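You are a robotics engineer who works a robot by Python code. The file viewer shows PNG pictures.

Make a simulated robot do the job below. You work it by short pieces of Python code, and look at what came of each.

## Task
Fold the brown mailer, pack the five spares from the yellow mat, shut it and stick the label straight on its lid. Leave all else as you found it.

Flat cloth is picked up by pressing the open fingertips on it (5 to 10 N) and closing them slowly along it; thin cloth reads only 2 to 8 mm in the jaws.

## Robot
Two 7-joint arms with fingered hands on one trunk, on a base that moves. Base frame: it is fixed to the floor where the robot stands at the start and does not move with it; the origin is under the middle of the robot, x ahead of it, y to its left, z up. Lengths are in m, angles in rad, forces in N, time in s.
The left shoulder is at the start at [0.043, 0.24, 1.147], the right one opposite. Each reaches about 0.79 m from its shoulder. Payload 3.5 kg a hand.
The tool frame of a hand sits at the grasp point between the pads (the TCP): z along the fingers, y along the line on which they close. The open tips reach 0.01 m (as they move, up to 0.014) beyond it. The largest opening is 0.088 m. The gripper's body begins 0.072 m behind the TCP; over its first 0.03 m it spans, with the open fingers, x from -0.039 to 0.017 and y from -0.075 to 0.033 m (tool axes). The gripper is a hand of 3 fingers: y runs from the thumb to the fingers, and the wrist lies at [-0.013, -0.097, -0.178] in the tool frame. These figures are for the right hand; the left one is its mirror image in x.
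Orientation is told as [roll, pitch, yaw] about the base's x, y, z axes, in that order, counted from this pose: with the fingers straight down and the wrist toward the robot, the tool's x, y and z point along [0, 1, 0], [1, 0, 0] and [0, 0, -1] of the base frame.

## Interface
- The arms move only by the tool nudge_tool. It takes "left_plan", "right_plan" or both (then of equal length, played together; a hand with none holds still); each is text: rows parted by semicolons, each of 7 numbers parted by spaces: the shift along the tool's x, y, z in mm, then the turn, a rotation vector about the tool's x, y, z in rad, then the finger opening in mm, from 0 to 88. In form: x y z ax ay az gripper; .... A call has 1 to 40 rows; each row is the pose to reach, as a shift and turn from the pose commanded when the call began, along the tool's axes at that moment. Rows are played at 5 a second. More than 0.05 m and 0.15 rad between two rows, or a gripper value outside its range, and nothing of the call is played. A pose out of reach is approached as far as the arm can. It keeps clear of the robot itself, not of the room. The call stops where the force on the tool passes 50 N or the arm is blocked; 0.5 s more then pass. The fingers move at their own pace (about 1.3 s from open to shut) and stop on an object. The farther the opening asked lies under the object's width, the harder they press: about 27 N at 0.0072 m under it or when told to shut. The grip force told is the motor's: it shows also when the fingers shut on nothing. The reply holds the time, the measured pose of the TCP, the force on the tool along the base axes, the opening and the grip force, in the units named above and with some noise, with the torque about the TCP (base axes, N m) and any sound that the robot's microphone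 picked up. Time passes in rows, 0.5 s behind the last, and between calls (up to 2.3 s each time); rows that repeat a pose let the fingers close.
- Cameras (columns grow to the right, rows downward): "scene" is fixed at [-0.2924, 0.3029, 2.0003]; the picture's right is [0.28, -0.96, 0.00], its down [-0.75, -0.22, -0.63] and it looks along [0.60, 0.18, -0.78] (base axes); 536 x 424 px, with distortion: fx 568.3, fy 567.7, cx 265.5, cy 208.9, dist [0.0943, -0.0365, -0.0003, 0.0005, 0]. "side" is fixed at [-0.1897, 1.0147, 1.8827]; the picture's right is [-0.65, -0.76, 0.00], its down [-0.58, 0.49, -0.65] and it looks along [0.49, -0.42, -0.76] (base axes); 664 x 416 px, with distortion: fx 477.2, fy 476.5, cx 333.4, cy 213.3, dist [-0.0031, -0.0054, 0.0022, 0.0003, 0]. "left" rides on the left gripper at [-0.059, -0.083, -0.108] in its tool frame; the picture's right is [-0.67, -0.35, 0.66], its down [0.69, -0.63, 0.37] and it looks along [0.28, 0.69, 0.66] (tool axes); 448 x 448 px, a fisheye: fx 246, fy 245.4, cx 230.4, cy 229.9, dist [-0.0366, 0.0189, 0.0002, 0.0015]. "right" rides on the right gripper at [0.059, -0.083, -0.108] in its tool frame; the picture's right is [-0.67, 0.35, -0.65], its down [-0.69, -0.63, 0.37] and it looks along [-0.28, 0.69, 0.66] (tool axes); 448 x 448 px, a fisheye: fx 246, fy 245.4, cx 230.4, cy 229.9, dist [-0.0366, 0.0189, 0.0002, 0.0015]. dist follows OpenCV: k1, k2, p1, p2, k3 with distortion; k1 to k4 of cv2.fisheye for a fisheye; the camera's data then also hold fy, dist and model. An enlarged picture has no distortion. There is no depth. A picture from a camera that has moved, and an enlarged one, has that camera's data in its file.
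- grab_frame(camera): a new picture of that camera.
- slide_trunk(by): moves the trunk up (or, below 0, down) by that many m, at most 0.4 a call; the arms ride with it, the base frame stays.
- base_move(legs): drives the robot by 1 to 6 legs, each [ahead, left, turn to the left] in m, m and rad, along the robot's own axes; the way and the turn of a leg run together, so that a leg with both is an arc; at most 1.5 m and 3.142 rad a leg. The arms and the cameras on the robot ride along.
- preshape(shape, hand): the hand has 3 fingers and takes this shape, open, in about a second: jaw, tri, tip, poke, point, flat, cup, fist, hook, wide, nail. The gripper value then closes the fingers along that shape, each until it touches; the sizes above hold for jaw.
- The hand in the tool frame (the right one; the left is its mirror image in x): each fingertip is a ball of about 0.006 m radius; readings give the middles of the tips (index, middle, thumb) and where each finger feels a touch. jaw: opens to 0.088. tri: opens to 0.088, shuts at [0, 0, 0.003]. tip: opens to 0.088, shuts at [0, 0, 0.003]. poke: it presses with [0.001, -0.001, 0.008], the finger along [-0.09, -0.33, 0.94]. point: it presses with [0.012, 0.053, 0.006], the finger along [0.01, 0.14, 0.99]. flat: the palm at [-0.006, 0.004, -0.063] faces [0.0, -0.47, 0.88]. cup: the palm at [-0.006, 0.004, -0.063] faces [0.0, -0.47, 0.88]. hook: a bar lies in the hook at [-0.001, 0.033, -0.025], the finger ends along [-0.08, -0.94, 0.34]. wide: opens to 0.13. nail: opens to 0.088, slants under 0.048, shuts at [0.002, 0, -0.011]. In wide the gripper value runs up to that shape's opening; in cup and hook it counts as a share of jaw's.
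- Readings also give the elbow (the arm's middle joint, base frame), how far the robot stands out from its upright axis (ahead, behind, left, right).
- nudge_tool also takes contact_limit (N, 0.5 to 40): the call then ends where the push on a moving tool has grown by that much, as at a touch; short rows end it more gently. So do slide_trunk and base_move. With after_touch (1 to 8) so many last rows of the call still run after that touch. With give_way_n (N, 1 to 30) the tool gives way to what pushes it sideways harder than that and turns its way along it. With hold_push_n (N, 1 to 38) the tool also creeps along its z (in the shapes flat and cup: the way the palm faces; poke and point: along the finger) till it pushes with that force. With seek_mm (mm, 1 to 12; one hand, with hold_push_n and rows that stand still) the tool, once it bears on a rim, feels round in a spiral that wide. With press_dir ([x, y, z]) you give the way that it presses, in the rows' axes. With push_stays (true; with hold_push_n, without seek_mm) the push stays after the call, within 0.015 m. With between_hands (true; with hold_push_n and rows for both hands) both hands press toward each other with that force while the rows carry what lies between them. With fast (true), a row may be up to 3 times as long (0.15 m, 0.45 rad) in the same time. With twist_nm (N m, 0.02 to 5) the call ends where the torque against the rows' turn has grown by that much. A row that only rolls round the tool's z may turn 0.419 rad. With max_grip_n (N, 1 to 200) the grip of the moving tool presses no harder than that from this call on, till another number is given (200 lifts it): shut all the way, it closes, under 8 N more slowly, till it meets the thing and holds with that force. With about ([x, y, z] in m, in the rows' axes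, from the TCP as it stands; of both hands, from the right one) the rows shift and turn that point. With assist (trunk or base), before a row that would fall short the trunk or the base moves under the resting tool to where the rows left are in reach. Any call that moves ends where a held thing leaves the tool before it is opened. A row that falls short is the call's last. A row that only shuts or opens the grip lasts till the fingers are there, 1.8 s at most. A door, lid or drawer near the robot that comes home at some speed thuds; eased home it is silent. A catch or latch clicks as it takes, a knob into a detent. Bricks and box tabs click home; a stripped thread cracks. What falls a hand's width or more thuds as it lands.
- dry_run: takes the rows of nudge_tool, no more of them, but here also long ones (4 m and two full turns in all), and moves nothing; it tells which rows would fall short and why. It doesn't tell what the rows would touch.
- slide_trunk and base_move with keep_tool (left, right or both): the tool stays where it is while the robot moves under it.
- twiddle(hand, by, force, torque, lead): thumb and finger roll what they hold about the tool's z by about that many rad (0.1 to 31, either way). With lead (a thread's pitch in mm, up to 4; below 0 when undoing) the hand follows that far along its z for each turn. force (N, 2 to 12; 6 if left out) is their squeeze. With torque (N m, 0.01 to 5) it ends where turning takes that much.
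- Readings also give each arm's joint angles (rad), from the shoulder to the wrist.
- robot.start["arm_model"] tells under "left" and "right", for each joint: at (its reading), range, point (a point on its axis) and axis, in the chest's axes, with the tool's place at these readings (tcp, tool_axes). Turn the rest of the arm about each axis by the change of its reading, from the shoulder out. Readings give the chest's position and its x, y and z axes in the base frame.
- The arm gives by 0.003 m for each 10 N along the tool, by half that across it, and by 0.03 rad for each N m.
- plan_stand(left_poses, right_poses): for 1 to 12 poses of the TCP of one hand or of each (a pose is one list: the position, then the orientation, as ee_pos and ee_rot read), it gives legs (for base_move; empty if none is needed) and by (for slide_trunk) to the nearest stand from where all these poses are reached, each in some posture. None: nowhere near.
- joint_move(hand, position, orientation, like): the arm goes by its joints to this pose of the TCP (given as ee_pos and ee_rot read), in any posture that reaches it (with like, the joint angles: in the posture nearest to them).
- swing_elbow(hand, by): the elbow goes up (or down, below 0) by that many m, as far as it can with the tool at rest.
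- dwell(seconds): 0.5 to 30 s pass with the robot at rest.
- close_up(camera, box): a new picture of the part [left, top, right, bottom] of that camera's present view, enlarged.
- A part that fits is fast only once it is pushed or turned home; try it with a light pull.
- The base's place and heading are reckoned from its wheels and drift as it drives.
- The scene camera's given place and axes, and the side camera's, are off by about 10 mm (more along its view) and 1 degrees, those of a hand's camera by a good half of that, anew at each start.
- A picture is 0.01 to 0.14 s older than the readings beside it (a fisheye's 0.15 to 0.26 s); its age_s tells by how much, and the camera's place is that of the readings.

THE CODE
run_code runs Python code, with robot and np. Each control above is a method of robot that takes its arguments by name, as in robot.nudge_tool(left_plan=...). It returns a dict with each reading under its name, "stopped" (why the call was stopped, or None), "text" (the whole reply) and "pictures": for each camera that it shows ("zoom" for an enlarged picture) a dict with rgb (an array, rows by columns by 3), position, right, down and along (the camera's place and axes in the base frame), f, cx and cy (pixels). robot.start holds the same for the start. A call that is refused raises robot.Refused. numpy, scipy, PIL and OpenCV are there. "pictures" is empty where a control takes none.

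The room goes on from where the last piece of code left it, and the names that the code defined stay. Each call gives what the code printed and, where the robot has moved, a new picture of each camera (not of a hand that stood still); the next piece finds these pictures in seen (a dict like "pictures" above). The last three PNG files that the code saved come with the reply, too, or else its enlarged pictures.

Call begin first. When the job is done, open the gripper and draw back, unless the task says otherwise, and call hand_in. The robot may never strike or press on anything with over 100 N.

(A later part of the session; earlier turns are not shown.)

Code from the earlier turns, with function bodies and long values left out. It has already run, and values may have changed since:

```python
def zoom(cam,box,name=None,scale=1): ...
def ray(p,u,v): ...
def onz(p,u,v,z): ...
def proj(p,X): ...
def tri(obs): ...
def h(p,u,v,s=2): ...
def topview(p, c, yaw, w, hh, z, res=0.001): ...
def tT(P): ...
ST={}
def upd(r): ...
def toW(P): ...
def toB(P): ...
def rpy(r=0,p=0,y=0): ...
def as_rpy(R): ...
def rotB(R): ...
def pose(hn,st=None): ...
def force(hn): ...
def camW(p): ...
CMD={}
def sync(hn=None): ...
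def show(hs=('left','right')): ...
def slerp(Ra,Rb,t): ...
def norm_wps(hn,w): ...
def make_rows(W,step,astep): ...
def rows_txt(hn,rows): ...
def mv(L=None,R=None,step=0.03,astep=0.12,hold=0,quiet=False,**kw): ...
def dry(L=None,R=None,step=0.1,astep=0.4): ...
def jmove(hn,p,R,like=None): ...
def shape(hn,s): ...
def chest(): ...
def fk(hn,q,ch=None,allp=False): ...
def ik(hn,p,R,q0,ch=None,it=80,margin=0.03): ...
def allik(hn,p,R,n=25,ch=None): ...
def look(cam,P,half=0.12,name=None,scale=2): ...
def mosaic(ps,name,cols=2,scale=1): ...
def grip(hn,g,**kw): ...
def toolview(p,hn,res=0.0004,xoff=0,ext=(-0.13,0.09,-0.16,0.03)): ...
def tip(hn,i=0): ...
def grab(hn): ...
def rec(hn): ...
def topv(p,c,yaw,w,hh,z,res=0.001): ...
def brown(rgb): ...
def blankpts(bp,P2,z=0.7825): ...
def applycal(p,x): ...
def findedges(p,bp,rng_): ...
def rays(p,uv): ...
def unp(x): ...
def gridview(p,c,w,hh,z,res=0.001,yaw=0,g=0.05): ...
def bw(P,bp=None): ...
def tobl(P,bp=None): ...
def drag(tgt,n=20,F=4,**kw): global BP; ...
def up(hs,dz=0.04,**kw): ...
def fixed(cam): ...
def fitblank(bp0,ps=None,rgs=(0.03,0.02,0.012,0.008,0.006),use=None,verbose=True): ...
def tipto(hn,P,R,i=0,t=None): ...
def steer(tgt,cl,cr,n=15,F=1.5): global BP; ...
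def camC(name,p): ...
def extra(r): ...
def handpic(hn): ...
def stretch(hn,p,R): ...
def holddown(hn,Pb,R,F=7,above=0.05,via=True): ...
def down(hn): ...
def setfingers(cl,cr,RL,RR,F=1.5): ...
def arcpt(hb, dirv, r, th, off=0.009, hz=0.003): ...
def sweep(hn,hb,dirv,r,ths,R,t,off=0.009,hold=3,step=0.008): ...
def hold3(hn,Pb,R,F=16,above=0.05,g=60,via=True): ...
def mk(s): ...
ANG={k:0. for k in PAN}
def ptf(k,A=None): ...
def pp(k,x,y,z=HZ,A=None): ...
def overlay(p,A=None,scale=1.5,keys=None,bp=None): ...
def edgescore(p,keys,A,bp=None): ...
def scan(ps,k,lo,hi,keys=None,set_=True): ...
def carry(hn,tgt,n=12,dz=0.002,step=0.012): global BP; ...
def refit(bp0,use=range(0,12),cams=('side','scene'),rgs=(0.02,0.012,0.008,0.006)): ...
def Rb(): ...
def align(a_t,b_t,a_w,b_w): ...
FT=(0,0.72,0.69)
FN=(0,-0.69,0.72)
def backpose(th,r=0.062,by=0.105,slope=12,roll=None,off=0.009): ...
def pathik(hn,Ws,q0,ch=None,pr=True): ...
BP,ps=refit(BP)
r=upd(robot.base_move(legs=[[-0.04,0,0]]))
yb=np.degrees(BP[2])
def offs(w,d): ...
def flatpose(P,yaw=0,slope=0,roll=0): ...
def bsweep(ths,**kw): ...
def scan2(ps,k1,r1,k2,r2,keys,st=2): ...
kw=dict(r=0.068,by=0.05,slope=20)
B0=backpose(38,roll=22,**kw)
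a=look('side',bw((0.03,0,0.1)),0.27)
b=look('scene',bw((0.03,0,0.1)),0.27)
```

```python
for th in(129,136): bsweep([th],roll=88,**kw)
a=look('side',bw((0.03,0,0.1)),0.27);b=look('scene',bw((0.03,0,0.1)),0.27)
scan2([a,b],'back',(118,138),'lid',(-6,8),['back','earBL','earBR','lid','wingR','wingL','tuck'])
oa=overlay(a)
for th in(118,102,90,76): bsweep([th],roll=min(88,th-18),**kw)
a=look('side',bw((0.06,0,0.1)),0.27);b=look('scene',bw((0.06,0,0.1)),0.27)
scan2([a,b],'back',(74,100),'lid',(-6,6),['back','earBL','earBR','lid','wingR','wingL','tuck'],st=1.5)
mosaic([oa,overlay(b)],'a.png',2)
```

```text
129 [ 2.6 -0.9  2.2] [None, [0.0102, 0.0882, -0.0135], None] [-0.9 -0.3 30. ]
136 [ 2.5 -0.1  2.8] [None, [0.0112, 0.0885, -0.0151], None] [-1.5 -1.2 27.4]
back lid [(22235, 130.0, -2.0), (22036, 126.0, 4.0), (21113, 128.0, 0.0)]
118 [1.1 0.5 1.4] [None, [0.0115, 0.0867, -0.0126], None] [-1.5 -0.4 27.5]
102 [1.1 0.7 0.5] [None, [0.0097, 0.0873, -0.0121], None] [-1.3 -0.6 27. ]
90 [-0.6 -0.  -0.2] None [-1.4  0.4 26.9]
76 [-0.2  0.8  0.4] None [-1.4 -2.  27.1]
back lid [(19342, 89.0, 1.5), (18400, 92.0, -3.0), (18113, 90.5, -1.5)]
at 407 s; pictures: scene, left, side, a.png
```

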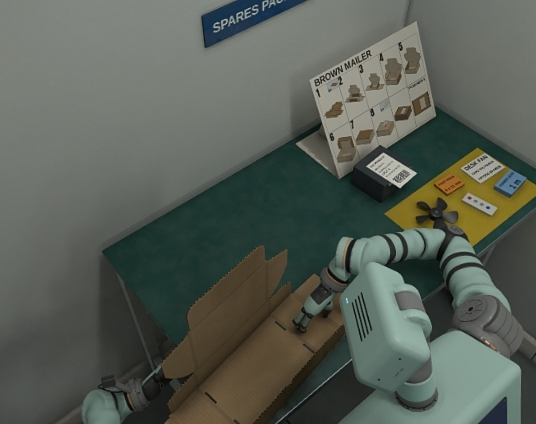

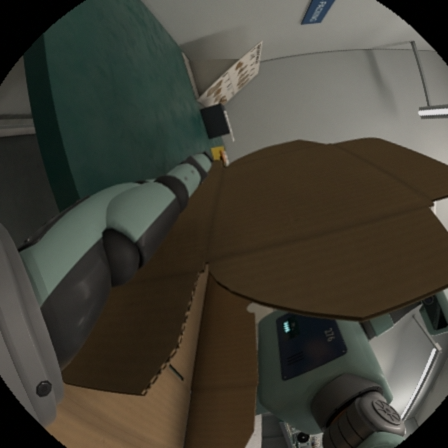

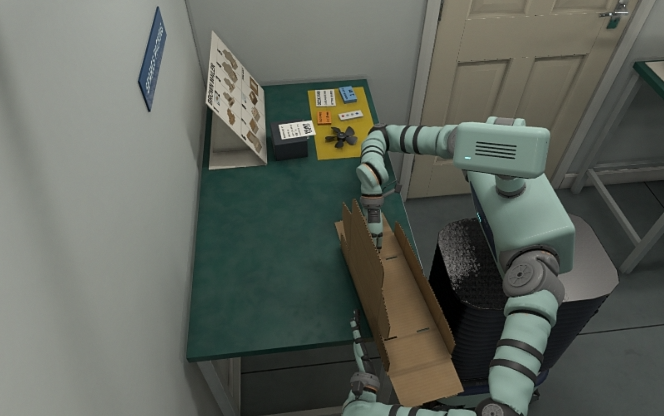

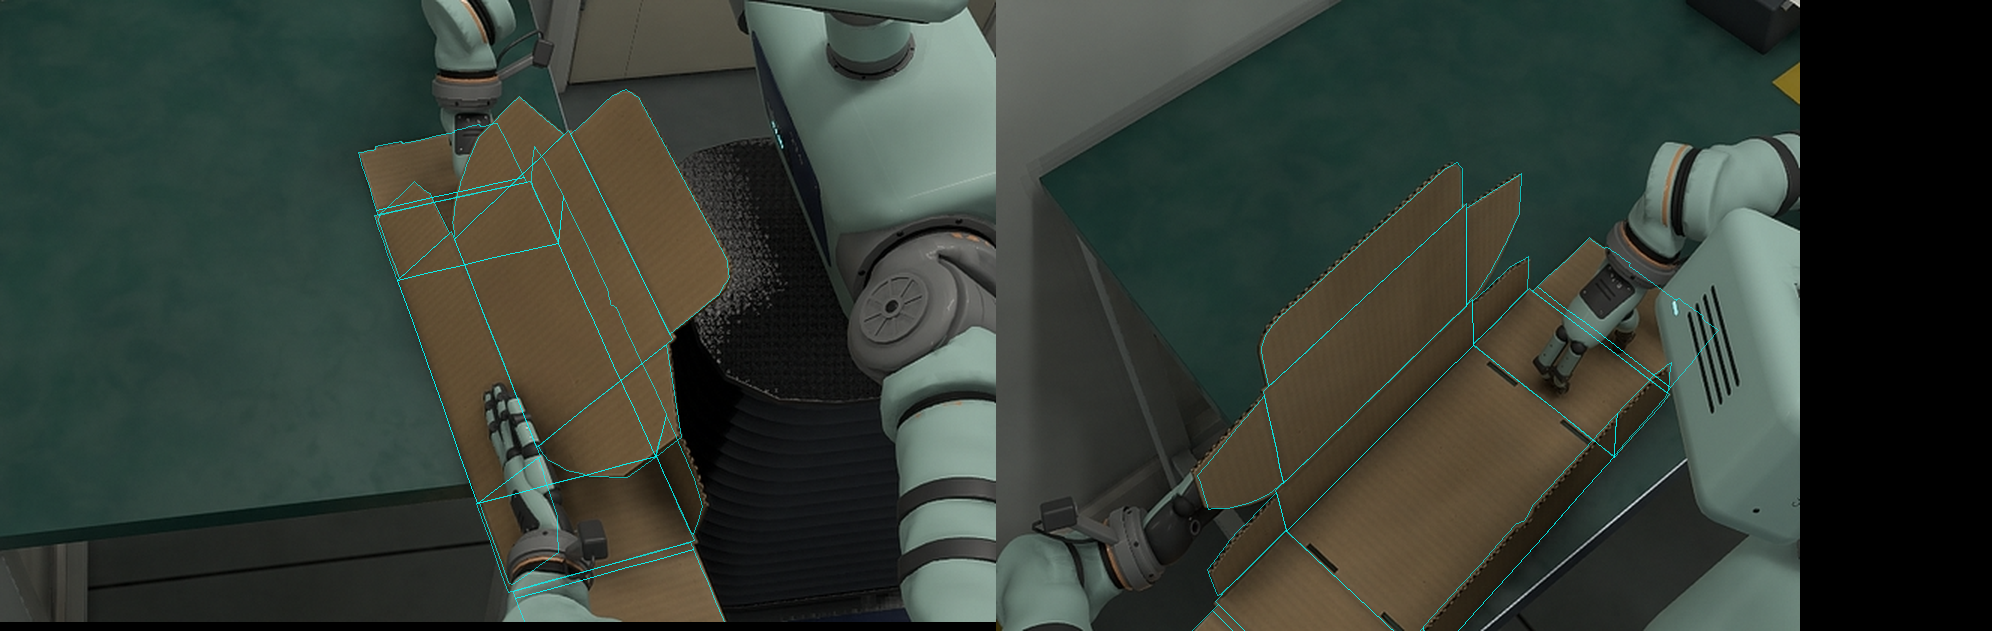

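```python
ANG['back']=89.5;ANG['lid']=0
MID_L=(0.0095,0.081,-0.009)
def earpt(fb,s,phi,r=0.06,z=0.028,off=0.0075):
    t=np.radians(phi);d=np.array([-fb*np.sin(t),s*np.cos(t)]);o=np.array([fb*np.cos(t),s*np.sin(t)])
    return np.r_[np.array([0.082*fb,0.1185*s])+r*d+off*o,z]
def flatR(yaw,slope,roll):
    s=np.radians(slope);y=np.radians(yaw);f=np.array([np.sin(y)*np.cos(s),-np.cos(y)*np.cos(s),np.sin(s)]);tr=np.radians(roll)
    return Rb()@align(FT,FN,f,[-np.sin(tr),0,np.cos(tr)])
RE=flatR(-5,-22,82)
P0=earpt(1,1,0)+[0.015,0,0]
Ws=[tipto('left',bw(earpt(1,1,p)),RE,t=MID_L) for p in range(0,136,11)]
dry(L=[tipto('left',bw(P0+[0.005,0,0.02]),RE,t=MID_L)]+Ws[::3])
mv(L=[offs(CMD['left'],(0.012,0.06,0.0)),tipto('left',bw(P0+[0.005,0,0.02]),RE,t=MID_L),tipto('left',bw(P0),RE,t=MID_L)],step=0.02,astep=0.1)
for w in(Ws[:4],Ws[4:7],Ws[7:10],Ws[10:]):
    rr=mv(L=w,step=0.007,hold=2,quiet=True);print(force('left').round(1),rr.get('left_touch'))
ANG['earBL']=130
a=look('side',bw((0.0,0.1,0.05)),0.16);c=handpic('right')
mosaic([overlay(a),overlay(c)],'a.png',2)
```

```text
every row is in reach
left fingertips at the last pose, as now bent (base frame): [[0.15, 0.544, 0.828], [0.151, 0.547, 0.806], [0.126, 0.555, 0.865]]
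  >> right_touch: [[0.0079, 0.0346, 0.0098], [-0.007, 0.0285, 0.0106], [-0.0013, -0.0357, 0.0084]]
left p [0.1265 0.1325 0.8467] rpy [-81.   22.1 -38.7] F [-0.7 -0.6  0.2] w 0.0002 gf 0.0 flat
[0.1 0.3 0.2] [None, [0.0088, 0.0863, -0.0127], None]
[-0.1  0.4 -0.8] [None, [0.0084, 0.0901, -0.0112], None]
[ 0.6  0.9 -0.3] [None, [0.0044, 0.0955, -0.0156], None]
[-1.4  0.1  0.4] [None, [0.0047, 0.0949, -0.0153], None]
at 421 s; pictures: scene, left, side, a.png
```

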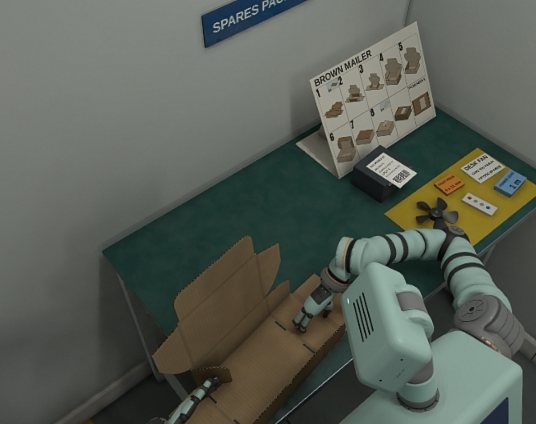

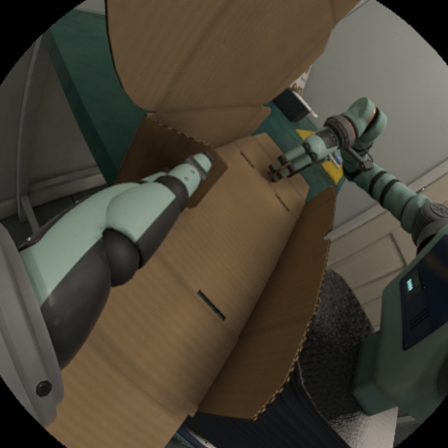

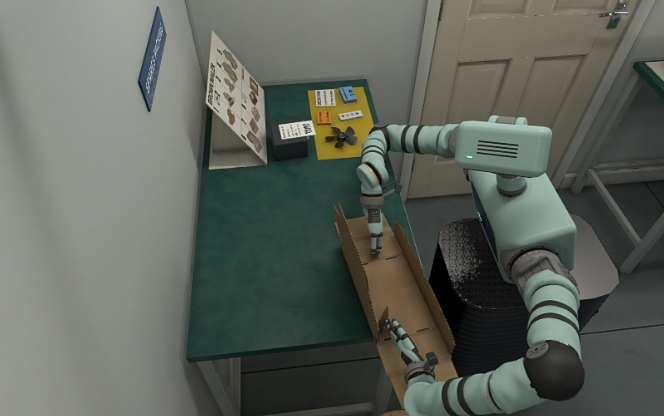

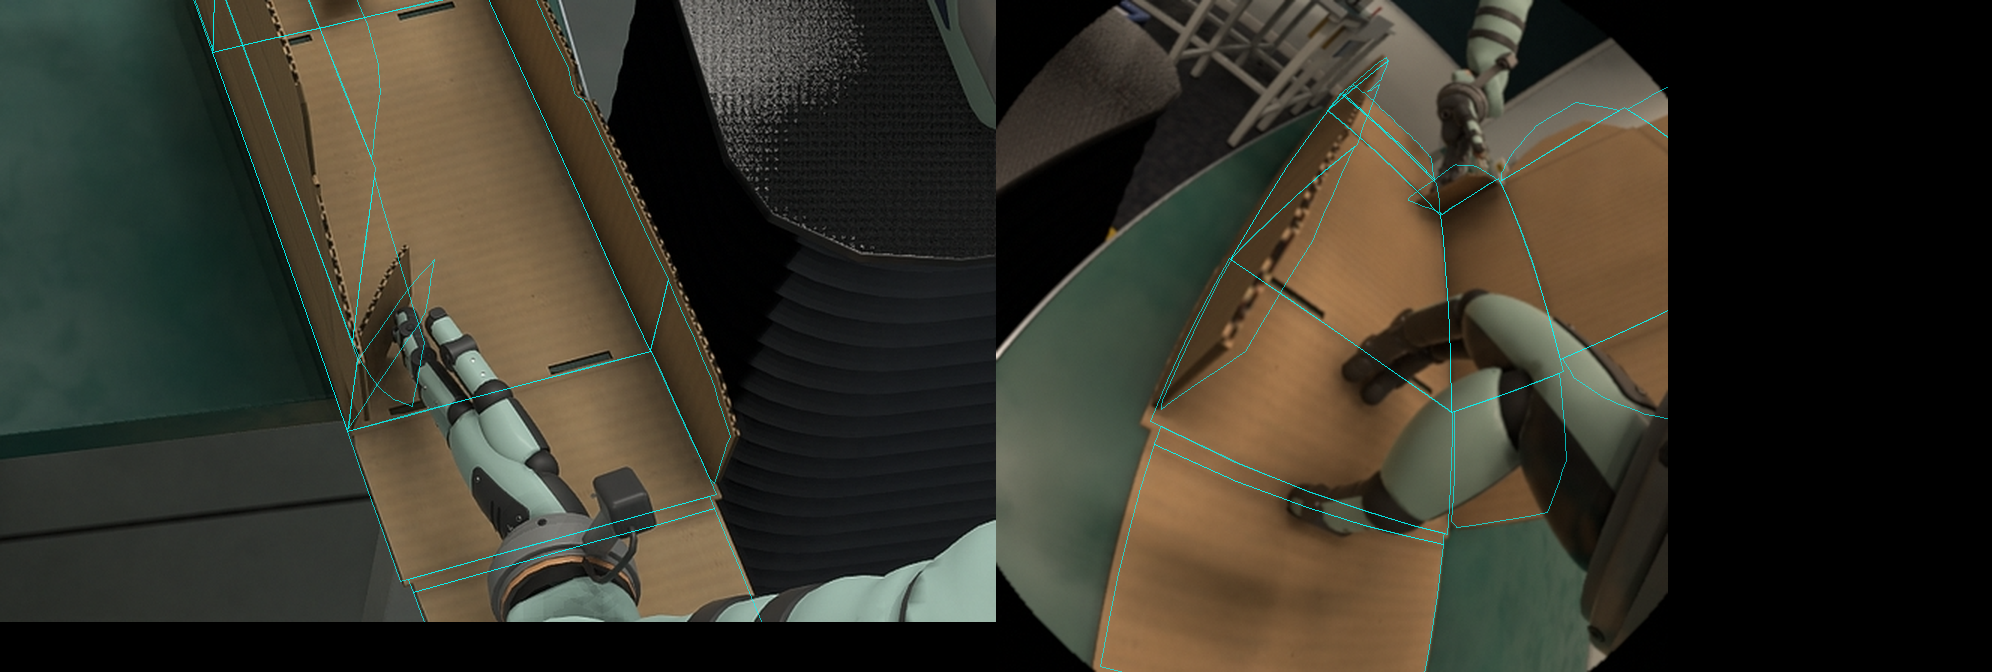

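```python
print(ST['left_fingertips'])
mv(L=[tipto('left',bw(earpt(1,1,p)),RE,t=MID_L) for p in(115,95,75)],step=0.01,quiet=True)
mv(L=tipto('left',bw((0.0,0.22,0.04)),RE,t=MID_L),step=0.02,quiet=True)
a=look('side',bw((0.0,0.1,0.05)),0.16);c=handpic('right');d=handpic('left')
scan2([a,c,d],'back',(84,94),'earBL',(80,112),['back','earBL','lid'],st=2)
mosaic([overlay(a),overlay(d)],'a.png',2)
MID_L=(0.0095,0.087,-0.011)
RF=flatR(8,-22,85)
Ws=[tipto('left',bw(earpt(-1,1,p)),RF,t=MID_L) for p in range(0,136,11)]
P0=earpt(-1,1,0)+[-0.018,0,0]
dry(L=[tipto('left',bw((-0.05,0.225,0.04)),RF,t=MID_L),tipto('left',bw((-0.11,0.225,0.04)),RF,t=MID_L),tipto('left',bw(P0),RF,t=MID_L)]+Ws[::3])
```

```text
[[-0.0104, 0.0806, -0.0206], [0.008, 0.0883, -0.0157], [-0.0334, 0.0468, -0.0404]]
back earBL [(9544, 84.0, 94.0), (9070, 84.0, 92.0), (9035, 84.0, 90.0)]
every row is in reach
left fingertips at the last pose, as now bent (base frame): [[0.118, 0.482, 0.831], [0.119, 0.483, 0.81], [0.09, 0.48, 0.868]]
at 424 s; pictures: scene, left, side, a.png
```

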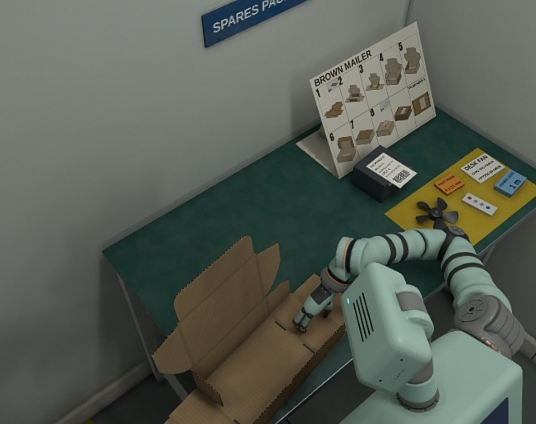

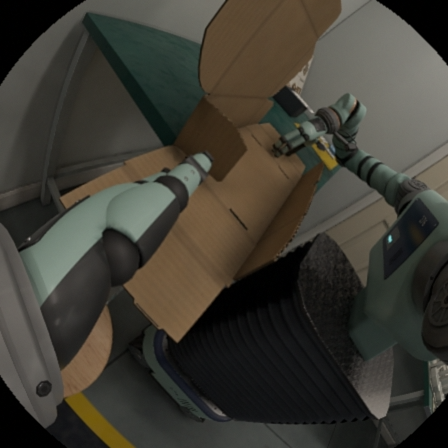

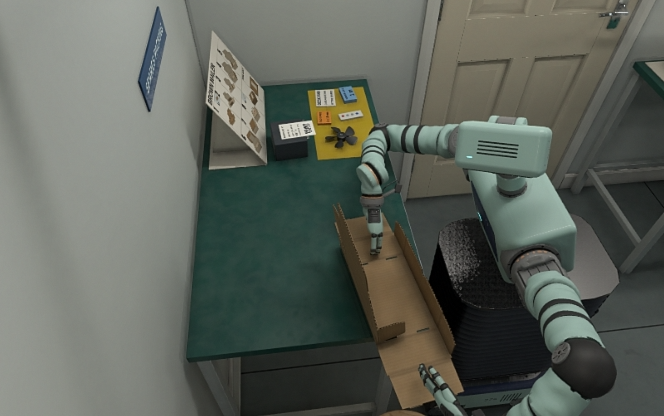

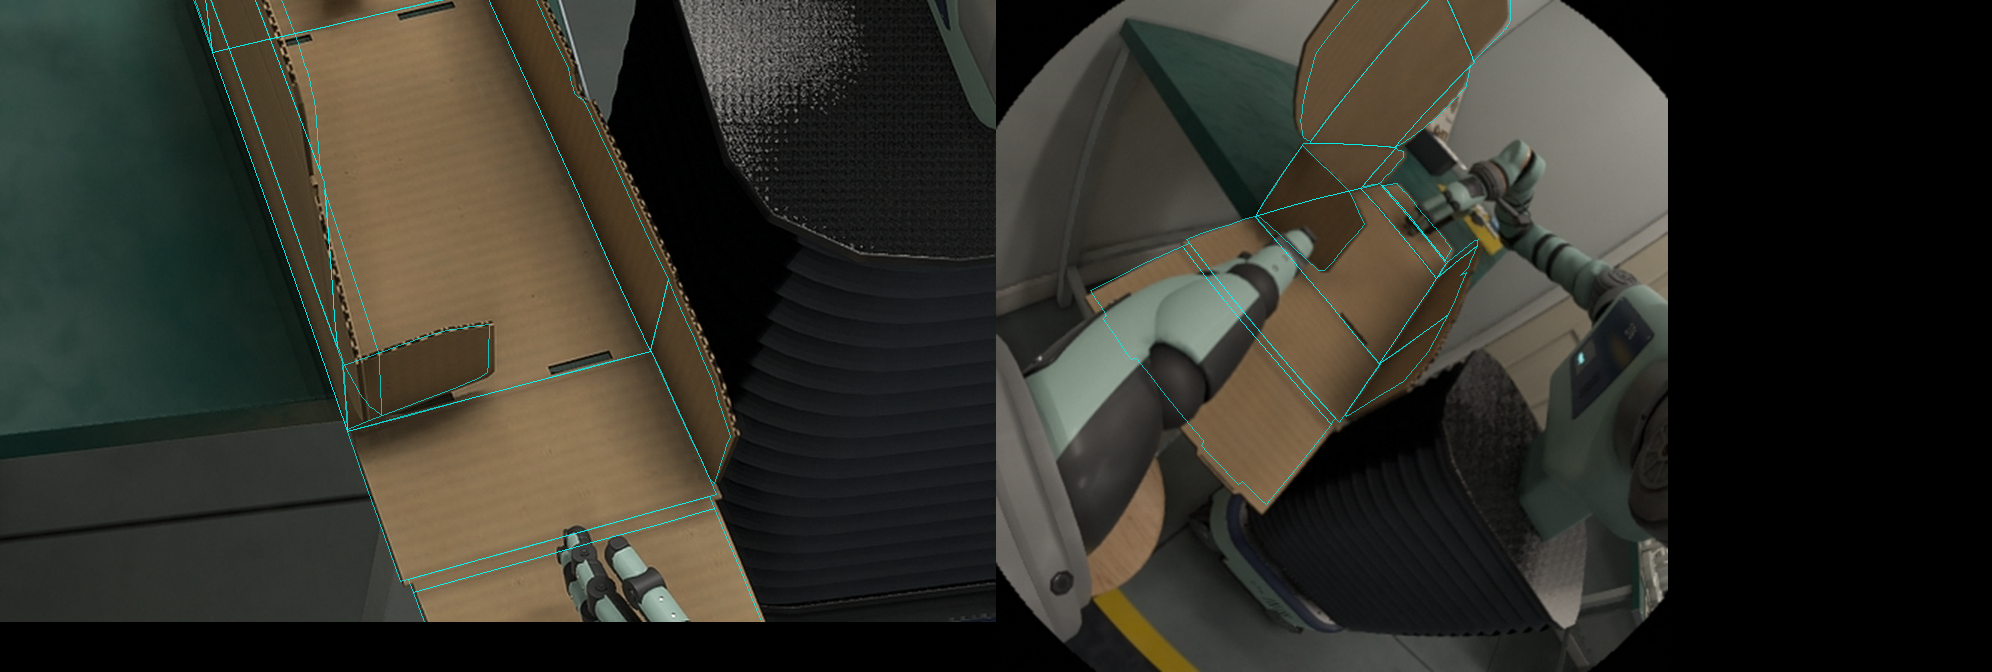

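```python
mv(L=[tipto('left',bw((-0.05,0.225,0.04)),RF,t=MID_L),tipto('left',bw((-0.11,0.225,0.04)),RF,t=MID_L),tipto('left',bw(P0),RF,t=MID_L)],step=0.02,quiet=True)
for w in(Ws[:4],Ws[4:7],Ws[7:10],Ws[10:]):
    rr=mv(L=w,step=0.007,hold=2,quiet=True);print(force('left').round(1),rr.get('left_touch'))
mv(L=[tipto('left',bw(earpt(-1,1,p)),RF,t=MID_L) for p in(115,95,75)],step=0.01,quiet=True)
mv(L=tipto('left',bw((-0.02,0.22,0.05)),RF,t=MID_L),step=0.02,quiet=True)
a=look('side',bw((0.0,0.1,0.05)),0.16);c=handpic('right');d=handpic('left')
scan2([a,c,d],'front',(82,94),'earFL',(76,106),['front','earFL'],st=2)
scan2([a,c,d],'back',(80,90),'earBL',(84,100),['back','earBL','lid','tuck'],st=1)
mosaic([overlay(a),overlay(d)],'a.png',2)
```

```text
[-0.7 -0.1  0.3] [None, [0.0065, 0.0964, -0.0171], None]
[ 0.   0.  -0.8] [None, [0.0051, 0.0993, -0.0218], None]
[-0.6  0.5 -0.2] [None, [0.0059, 0.0923, -0.0117], None]
[-0.4  0.8 -0.2] [[-0.0113, 0.0797, -0.0153], None, None]
front earFL [(10527, 86.0, 84.0), (10170, 86.0, 86.0), (9928, 86.0, 82.0)]
back earBL [(12913, 83.0, 94.0), (12526, 83.0, 91.0), (12515, 83.0, 93.0)]
at 438 s; pictures: scene, left, side, a.png
```

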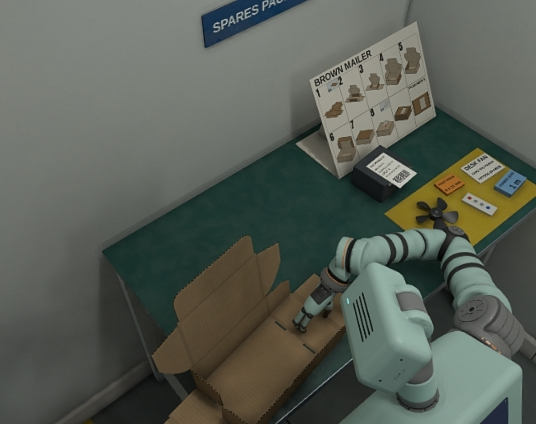

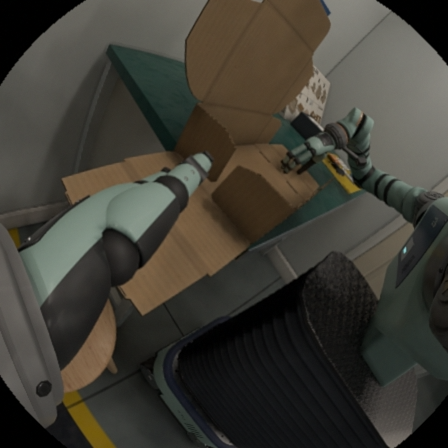

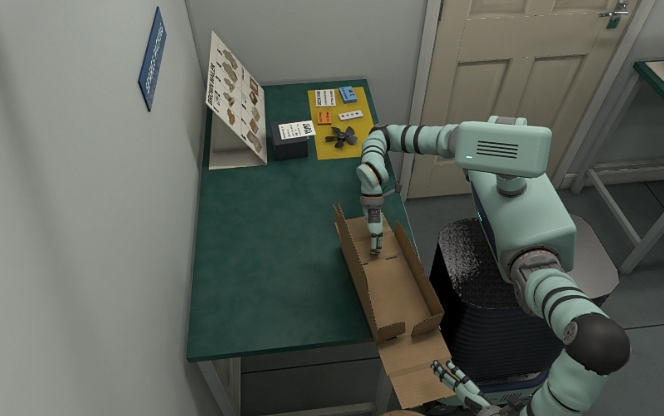

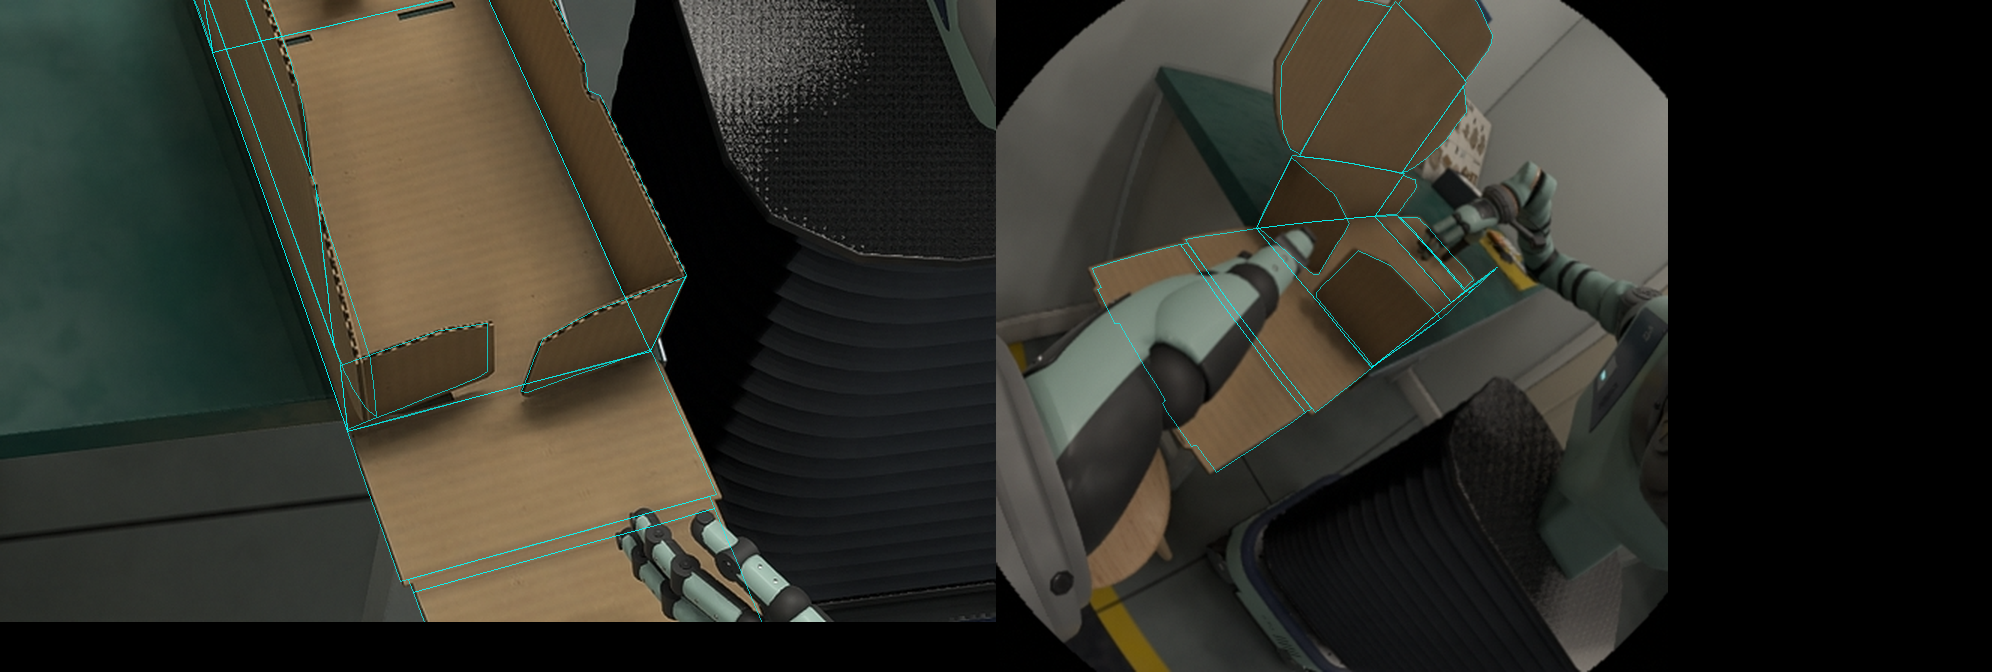

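```python
up(['right'],0.015)
hold3('right',(0.005,-0.035),rpy(0,0,yb+75),22,g=52,above=0.028)
def sidepose(th,r=0.066,bx=0.0,slope=None,roll=15):
    sl=np.interp(th,[0,40,90],[15,2,-15]) if slope is None else slope
    return tipto('left',bw(arcpt((bx,0.1185),(0,1),r,th,0.009)),flatR(0,sl,roll),t=(0,0.085,-0.016))
S1=tipto('left',bw((0.0,0.305,0.04)),flatR(10,-12,60),t=(0,0.085,-0.016))
S2=tipto('left',bw((0.0,0.302,-0.04)),flatR(10,0,20),t=(0,0.085,-0.016))
S3=offs(sidepose(0),(0,0,-0.015))
for w in(S1,S2,S3): print(w[0]+w[1]@[0.013,-0.097,-0.178],stretch('left',*w))
dry(L=[S1,S2,S3]+[sidepose(t) for t in(0,30,60,90)])
```

```text
>> right_touch: [[0.0086, 0.0357, 0.0098], [-0.0066, 0.0312, 0.01], [0.0035, -0.0366, 0.0097]]
right p [ 0.1231 -0.1273  0.792 ] rpy [-0.2 -0.2 84. ] F [ 0.2 -0.2 21.9] w 0.0524 gf 0.1 jaw
[-0.0256  0.4296  0.8636] 0.4412993423824555
[-0.0275  0.4299  0.7441] 0.48986480411379657
[0.0325 0.3197 0.701 ] 0.45723093706217405
every row is in reach
left fingertips at the last pose, as now bent (base frame): [[0.092, 0.536, 0.855], [0.091, 0.517, 0.844], [0.072, 0.568, 0.879]]
at 445 s; pictures: scene, right, side
```

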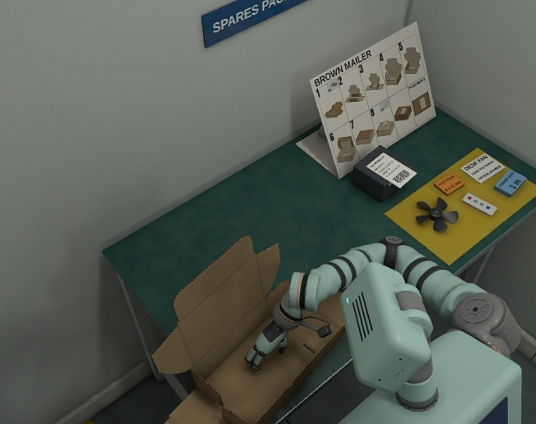

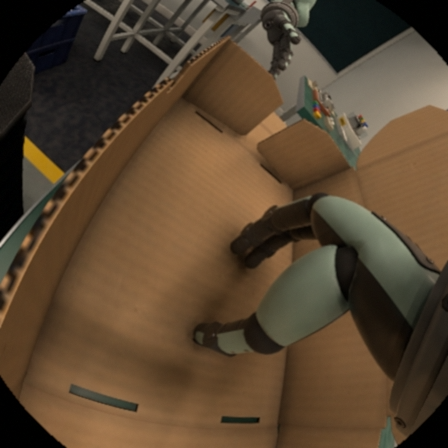

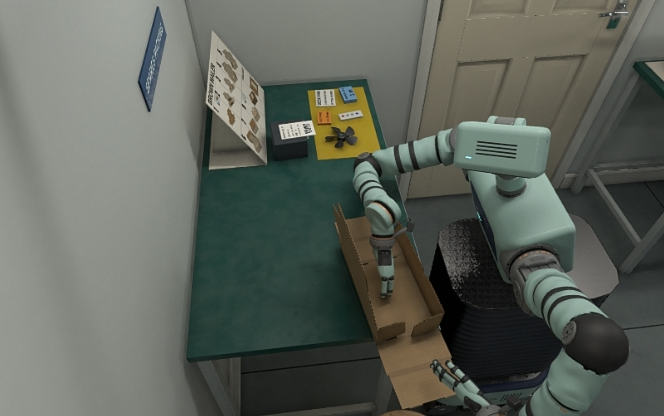

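```python
mv(L=[S1,S2,S3],step=0.02,astep=0.1)
for th in(5,18,32,46,60,72,82,90):
    rr=mv(L=sidepose(th),step=0.008,astep=0.08,hold=2,quiet=True);print(th,force('left').round(1),rr.get('left_touch'),force('right').round(1))
ANG['sideL']=86
a=look('side',bw((0.0,0.1,0.07)),0.17);c=handpic('right')
mosaic([overlay(a),overlay(c)],'a.png',2)
```

```text
>> right_touch: [-, [-0.007, 0.032, 0.0104], [0.0027, -0.037, 0.01]]
left p [0.0515 0.1488 0.8134] rpy [-163.    27.2  -69.2] F [-0.3 -0.3  0. ] w 0.0806 gf 0.0 flat
5 [0.6 0.  0.1] [None, None, [-0.0373, 0.0462, -0.0342]] [ 0.3 -3.3 23.8]
18 [-0.4  0.7 -1.2] [[-0.0109, 0.0802, -0.0171], None, [-0.0395, 0.0493, -0.033]] [ 1.2 -2.1 21. ]
32 [-0.  -0.1 -1.4] [[-0.0111, 0.0798, -0.0192], [0.0077, 0.0884, -0.0132], None] [ 0. -2. 21.]
46 [ 0.2  0.2 -1.9] [None, [0.0091, 0.088, -0.011], None] [ 1.9 -3.6 21.4]
60 [-0.1  2.1 -0.1] [None, [0.0086, 0.0909, -0.015], None] [ 1.7 -2.5 21.6]
72 [-0.1  1.  -2.5] [None, [0.0085, 0.0908, -0.013], None] [ 0.8 -2.6 19.6]
82 [-0.6  1.9  0.4] [None, [0.0092, 0.0906, -0.0114], None] [-0.3 -1.9 21.1]
90 [-0.2  1.8 -0.1] [None, [0.0089, 0.0914, -0.012], None] [-1.1 -1.8 20.1]
at 461 s; pictures: scene, left, side, a.png
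```

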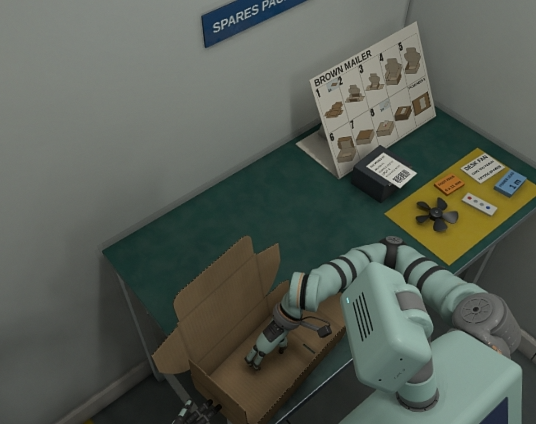

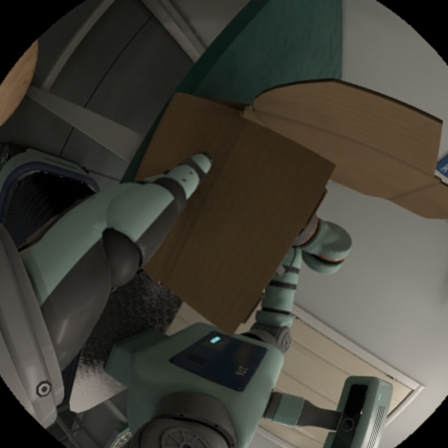

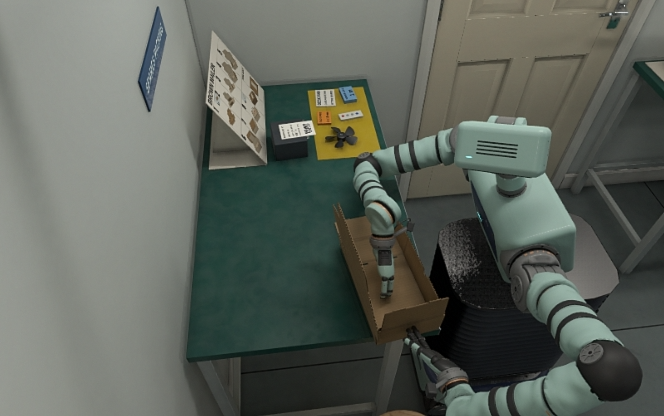

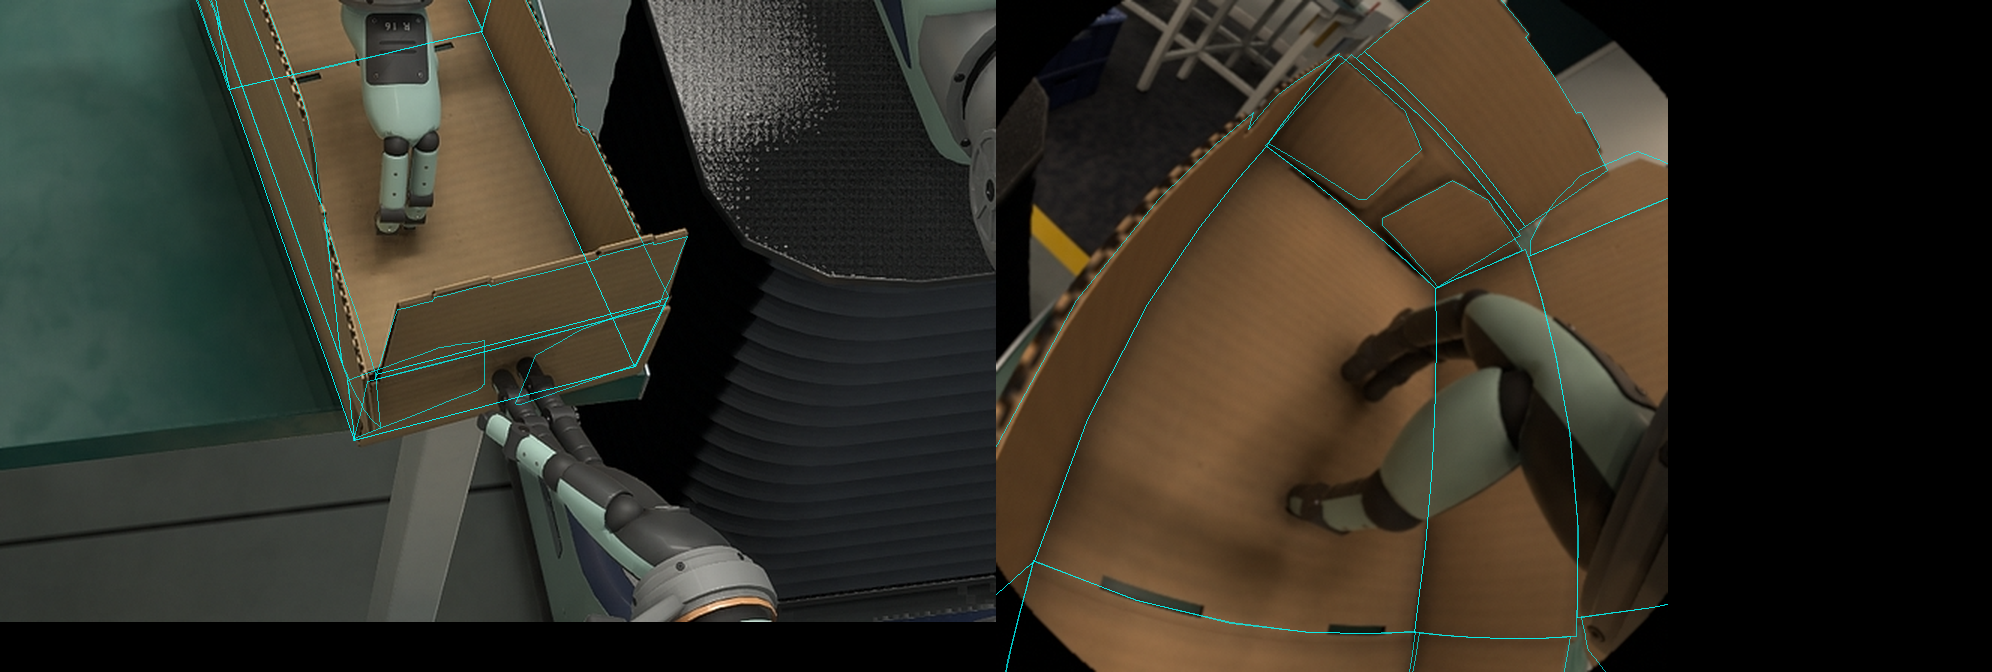

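```python
mv(L=[sidepose(75),sidepose(60,slope=-15)],step=0.012,quiet=True)
mv(L=[offs(CMD['left'],(0,0.08,0.0)),offs(CMD['left'],(0,0.12,0.12))],step=0.025)
q=np.array(ST['left_joint angles']);print(q)
def jpath(hn,qa,qb,n=8):
    for t in np.linspace(0,1,n):
        p,R,pts,_=fk(hn,qa+(qb-qa)*t,None,True);print('%.2f'%t,'tcp',p.round(3),'tip',(p+R@[0,0.085,-0.015]).round(3),'wrist',pts[5].round(3),'elbow',pts[3].round(3))
qn,e=ik('left',bw((0.0,0.26,0.2)),rpy(0,-20,yb-85),[0.8,1.3,-0.6,1.6,1.8,-1.5,0.3]);print(qn.round(2),e)
q1=q.copy();q1[5]=-0.35;q1[6]=0.3
q2=q1.copy();q2[4]=qn[4]
jpath('left',q,q1,4);print();jpath('left',q1,q2);print();jpath('left',q2,qn,4)
```

```text
>> right_touch: [-, [-0.007, 0.0319, 0.0098], [0.0026, -0.0373, 0.009]]
left p [0.0439 0.2091 1.0338] rpy [-152.2   56.2  -61.6] F [ 0.6 -0.9  0.3] w 0.0 gf 0.1 flat
[ 0.571  2.436 -1.148  1.766 -1.702 -2.405  1.426]
[ 0.22  1.24  0.86  2.04  2.83 -1.92 -0.03] 0.04777870541862513
0.00 tcp [0.043 0.205 1.038] tip [0.066 0.176 0.96 ] wrist [0.017 0.406 1.028] elbow [-0.165  0.256  1.193]
0.33 tcp [0.149 0.252 1.036] tip [0.189 0.246 0.96 ] wrist [0.017 0.406 1.028] elbow [-0.165  0.256  1.193]
0.67 tcp [0.209 0.346 1.003] tip [0.237 0.376 0.927] wrist [0.017 0.406 1.028] elbow [-0.165  0.256  1.193]
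1.00 tcp [0.199 0.449 0.949] tip [0.188 0.501 0.882] wrist [0.017 0.406 1.028] elbow [-0.165  0.256  1.193]

0.00 tcp [0.199 0.449 0.949] tip [0.188 0.501 0.882] wrist [0.017 0.406 1.028] elbow [-0.165  0.256  1.193]
0.14 tcp [0.19  0.497 0.974] tip [0.186 0.515 0.89 ] wrist [0.017 0.406 1.028] elbow [-0.165  0.256  1.193]
0.29 tcp [0.157 0.542 0.974] tip [0.178 0.528 0.891] wrist [0.017 0.406 1.028] elbow [-0.165  0.256  1.193]
0.43 tcp [0.114 0.565 0.948] tip [0.166 0.536 0.885] wrist [0.017 0.406 1.028] elbow [-0.165  0.256  1.193]
0.57 tcp [0.078 0.556 0.907] tip [0.155 0.535 0.874] wrist [0.017 0.406 1.028] elbow [-0.165  0.256  1.193]
0.71 tcp [0.064 0.52  0.867] tip [0.15  0.526 0.862] wrist [0.017 0.406 1.028] elbow [-0.165  0.256  1.193]
0.86 tcp [0.077 0.471 0.846] tip [0.152 0.512 0.854] wrist [0.017 0.406 1.028] elbow [-0.165  0.256  1.193]
1.00 tcp [0.112 0.429 0.85 ] tip [0.161 0.499 0.854] wrist [0.017 0.406 1.028] elbow [-0.165  0.256  1.193]

0.00 tcp [0.112 0.429 0.85 ] tip [0.161 0.499 0.854] wrist [0.017 0.406 1.028] elbow [-0.165  0.256  1.193]
0.33 tcp [0.177 0.164 0.827] tip [0.262 0.162 0.814] wrist [0.139 0.281 0.989] elbow [-0.122  0.309  1.106]
0.67 tcp [0.138 0.071 0.913] tip [0.197 0.013 0.934] wrist [0.146 0.223 1.048] elbow [-0.117  0.333  1.006]
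1.00 tcp [0.095 0.141 0.966] tip [0.116 0.068 1.007] wrist [0.05  0.283 1.104] elbow [-0.15   0.327  0.903]
at 465 s; pictures: scene, left, side
```

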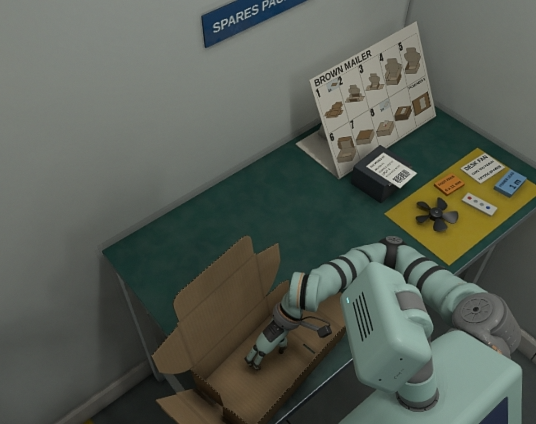

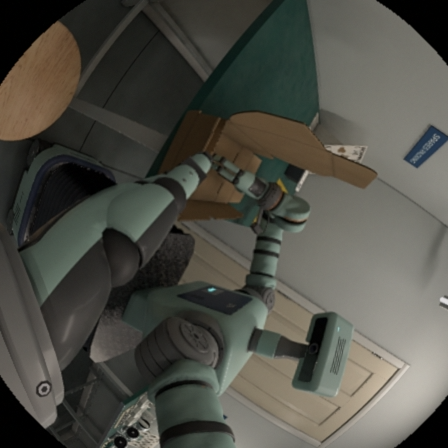

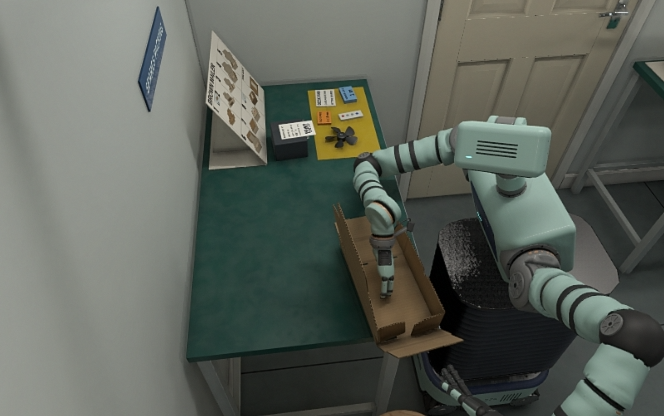

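```python
a=look('side',bw((0.0,0.1,0.07)),0.2);c=handpic('right')
scan([a,c],'sideL',45,70,['sideL','innerL'])
FJ=(0.002,0.0495,0.003)
def jawR(hn,pitch,yaw=90):
    return rpy(0,pitch,np.degrees(BP[2])+(-yaw if hn=='left' else yaw))
keys=[((0,0.215,0.115),-35),((0,0.128,0.148),-35),((0,0.075,0.135),-20),((0,0.05,0.096),-8),((0,0.062,0.045),0)]
Ws=[tipto('left',bw(P),jawR('left',pi),t=FJ) for P,pi in keys]
for chh in(chest(),(chest()[0]+[-0.05,0,0.16],chest()[1])):
    print('chest',chh[0])
    for w in(Ws[0],Ws[-1]):
        sols=allik('left',*w,n=14,ch=chh)
        for q in sols: print(q.round(2),fk('left',q,chh,True)[2][3].round(3))
        print()
```

```text
sideL best 53.0 per picture [53. 53.]
chest [-0.2211 -0.2005  0.9977]
[-0.03  2.48 -0.72  1.9   0.09  1.84 -0.09] [-0.081  0.236  1.189]
[ 0.36  0.71  0.88  1.92 -2.01  2.56  1.3 ] [-0.136  0.244  0.768]
[ 1.72  2.21 -1.87  1.94 -0.46  1.52  0.69] [-0.2    0.316  1.089]
[ 1.13  2.2  -1.42  1.95 -2.51 -1.54 -1.72] [-0.178  0.305  1.123]
[ 0.32  0.75  0.85  1.92 -1.93  2.47  1.34] [-0.145  0.251  0.774]

[ 2.71  1.85 -2.53  2.39  2.33 -0.81 -0.58] [-0.097  0.309  1.101]
[ 0.59  0.91  0.2   2.37  2.42 -2.17  0.38] [-0.064  0.26   0.813]
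[ 2.32 -0.31  2.11  2.41  0.37  2.82 -1.11] [ 0.067 -0.169  1.05 ]
[ 0.54  1.66 -0.12  2.37 -1.47  1.16  2.25] [-0.099  0.329  1.008]
[-0.58  1.99  0.85  2.3   2.45 -0.84 -0.58] [-0.103  0.307  1.093]
[-0.02  2.1   0.24  2.33  2.6  -0.72 -0.76] [-0.1    0.292  1.125]
[ 0.08  2.54 -0.07  2.34 -2.83 -0.57 -1.64] [-0.083  0.209  1.214]
[ 2.71  1.84 -2.54  2.39 -1.24  0.81  2.14] [-0.097  0.309  1.101]
[-1.12  1.98  1.38  2.28 -1.21  0.88  2.14] [-0.104  0.31   1.085]

chest [-0.2711 -0.2005  1.1577]
[ 0.13  1.01  0.23  1.57  2.83 -1.8  -1.02] [-0.227  0.294  0.985]
[ 0.33  0.59  0.62  1.58  2.8  -2.47 -0.4 ] [-0.195  0.212  0.9  ]
[ 0.33  1.61 -0.62  1.58 -2.83 -1.4  -1.77] [-0.173  0.334  1.133]
[ 0.25  0.71  0.5   1.57 -1.96  2.21  0.95] [-0.211  0.24   0.921]
[ 1.24  1.71 -1.78  1.6  -2.52 -1.42 -2.05] [-0.125  0.321  1.182]
[ 1.62  1.67 -2.27  1.59 -2.38 -1.46 -2.14] [-0.102  0.312  1.198]
[ 0.32  1.61 -0.62  1.58 -2.83 -1.4  -1.76] [-0.174  0.334  1.133]
[ 0.34  1.61 -0.64  1.58 -0.48  1.4   0.57] [-0.172  0.334  1.135]
[ 1.74  1.63 -2.43  1.58 -2.32 -1.48 -2.18] [-0.092  0.306  1.204]
[ 0.2   0.82  0.4   1.57 -1.75  2.04  0.99] [-0.22   0.262  0.942]
[ 0.13  1.01  0.23  1.57  2.83 -1.8  -1.02] [-0.227  0.294  0.985]

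[0.49 0.19 0.31 2.06 2.83 2.77 0.83] [-0.153  0.089  0.855]
[-0.97  2.54  0.6   1.95  0.1   0.33  1.01] [-0.025  0.222  1.245]
[ 1.18  1.5  -1.31  2.09  1.99 -0.66 -0.65] [-0.077  0.304  1.142]
[ 1.63  1.49 -1.86  2.09 -1.23  0.44  2.06] [-0.05   0.287  1.186]
[-0.97  2.54  0.6   1.95  0.1   0.33  1.02] [-0.025  0.222  1.245]
[ 0.43  0.49  0.11  2.05 -2.79  2.21  1.44] [-0.162  0.168  0.88 ]
[ 2.11 -0.18  2.49  2.07 -0.45 -2.08 -2.26] [ 0.051 -0.129  1.156]
[ 1.58  1.5  -1.81  2.09  2.12 -0.46 -0.83] [-0.053  0.29   1.182]
[ 2.08  1.34 -2.46  2.07 -0.27  0.23  1.32] [-0.011  0.247  1.239]
at 465 s; pictures: 484_zoom.png
```

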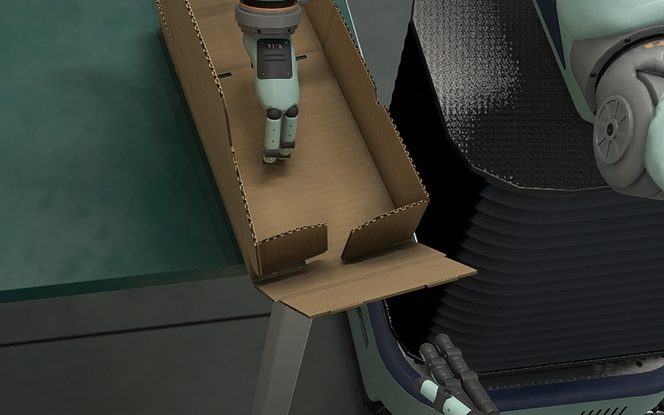

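```python
up(['right'],0.11)
mv(R=([0.08,-0.36,0.93],rpy(0,0,40)),quiet=True)
r=upd(robot.base_move(legs=[[-0.06,0,0]]));extra(r);sync()
r=upd(robot.slide_trunk(by=0.18));extra(r);sync();show();print(chest()[0])
q=np.array(ST['left_joint angles']);print(q)
q1=np.array([0.6,1.5,-0.7,1.7,q[4],-0.5,0.5]);q2=q1.copy();q2[4]=1.5;qn,e=ik('left',np.array([0.0,0.12,1.03]),rpy(0,0,0),[0.74,1.5,-0.7,1.9,1.6,-1.3,1.0]);print(qn.round(2),e)
jpath('left',q,q1,4);print();jpath('left',q1,q2,6);print();jpath('left',q2,qn,4)
```

```text
>> right hand out of reach, approached as far as the arm can: row 6 (row 6: joint 4 at its end (1 is at the shoulder); short by 0.007 m and 0.017 rad)
left p [0.0463 0.2077 1.035 ] rpy [-152.3   56.   -61.8] F [ 0.4  0.4 -1.1] w 0.0 gf 0.0 flat
right p [ 0.0921 -0.2958  0.9198] rpy [ 0.2 -0.3 52.1] F [ 0.4 -0.9 -0.5] w 0.0516 gf 0.1 jaw
Traceback (most recent call last):
  File "code66", line 3, in <module>
    mv(R=([0.08,-0.36,0.93],rpy(0,0,40)),quiet=True)
    ~~^^^^^^^^^^^^^^^^^^^^^^^^^^^^^^^^^^^^^^^^^^^^^^
RuntimeError: short
at 468 s; pictures: scene, right, side
```

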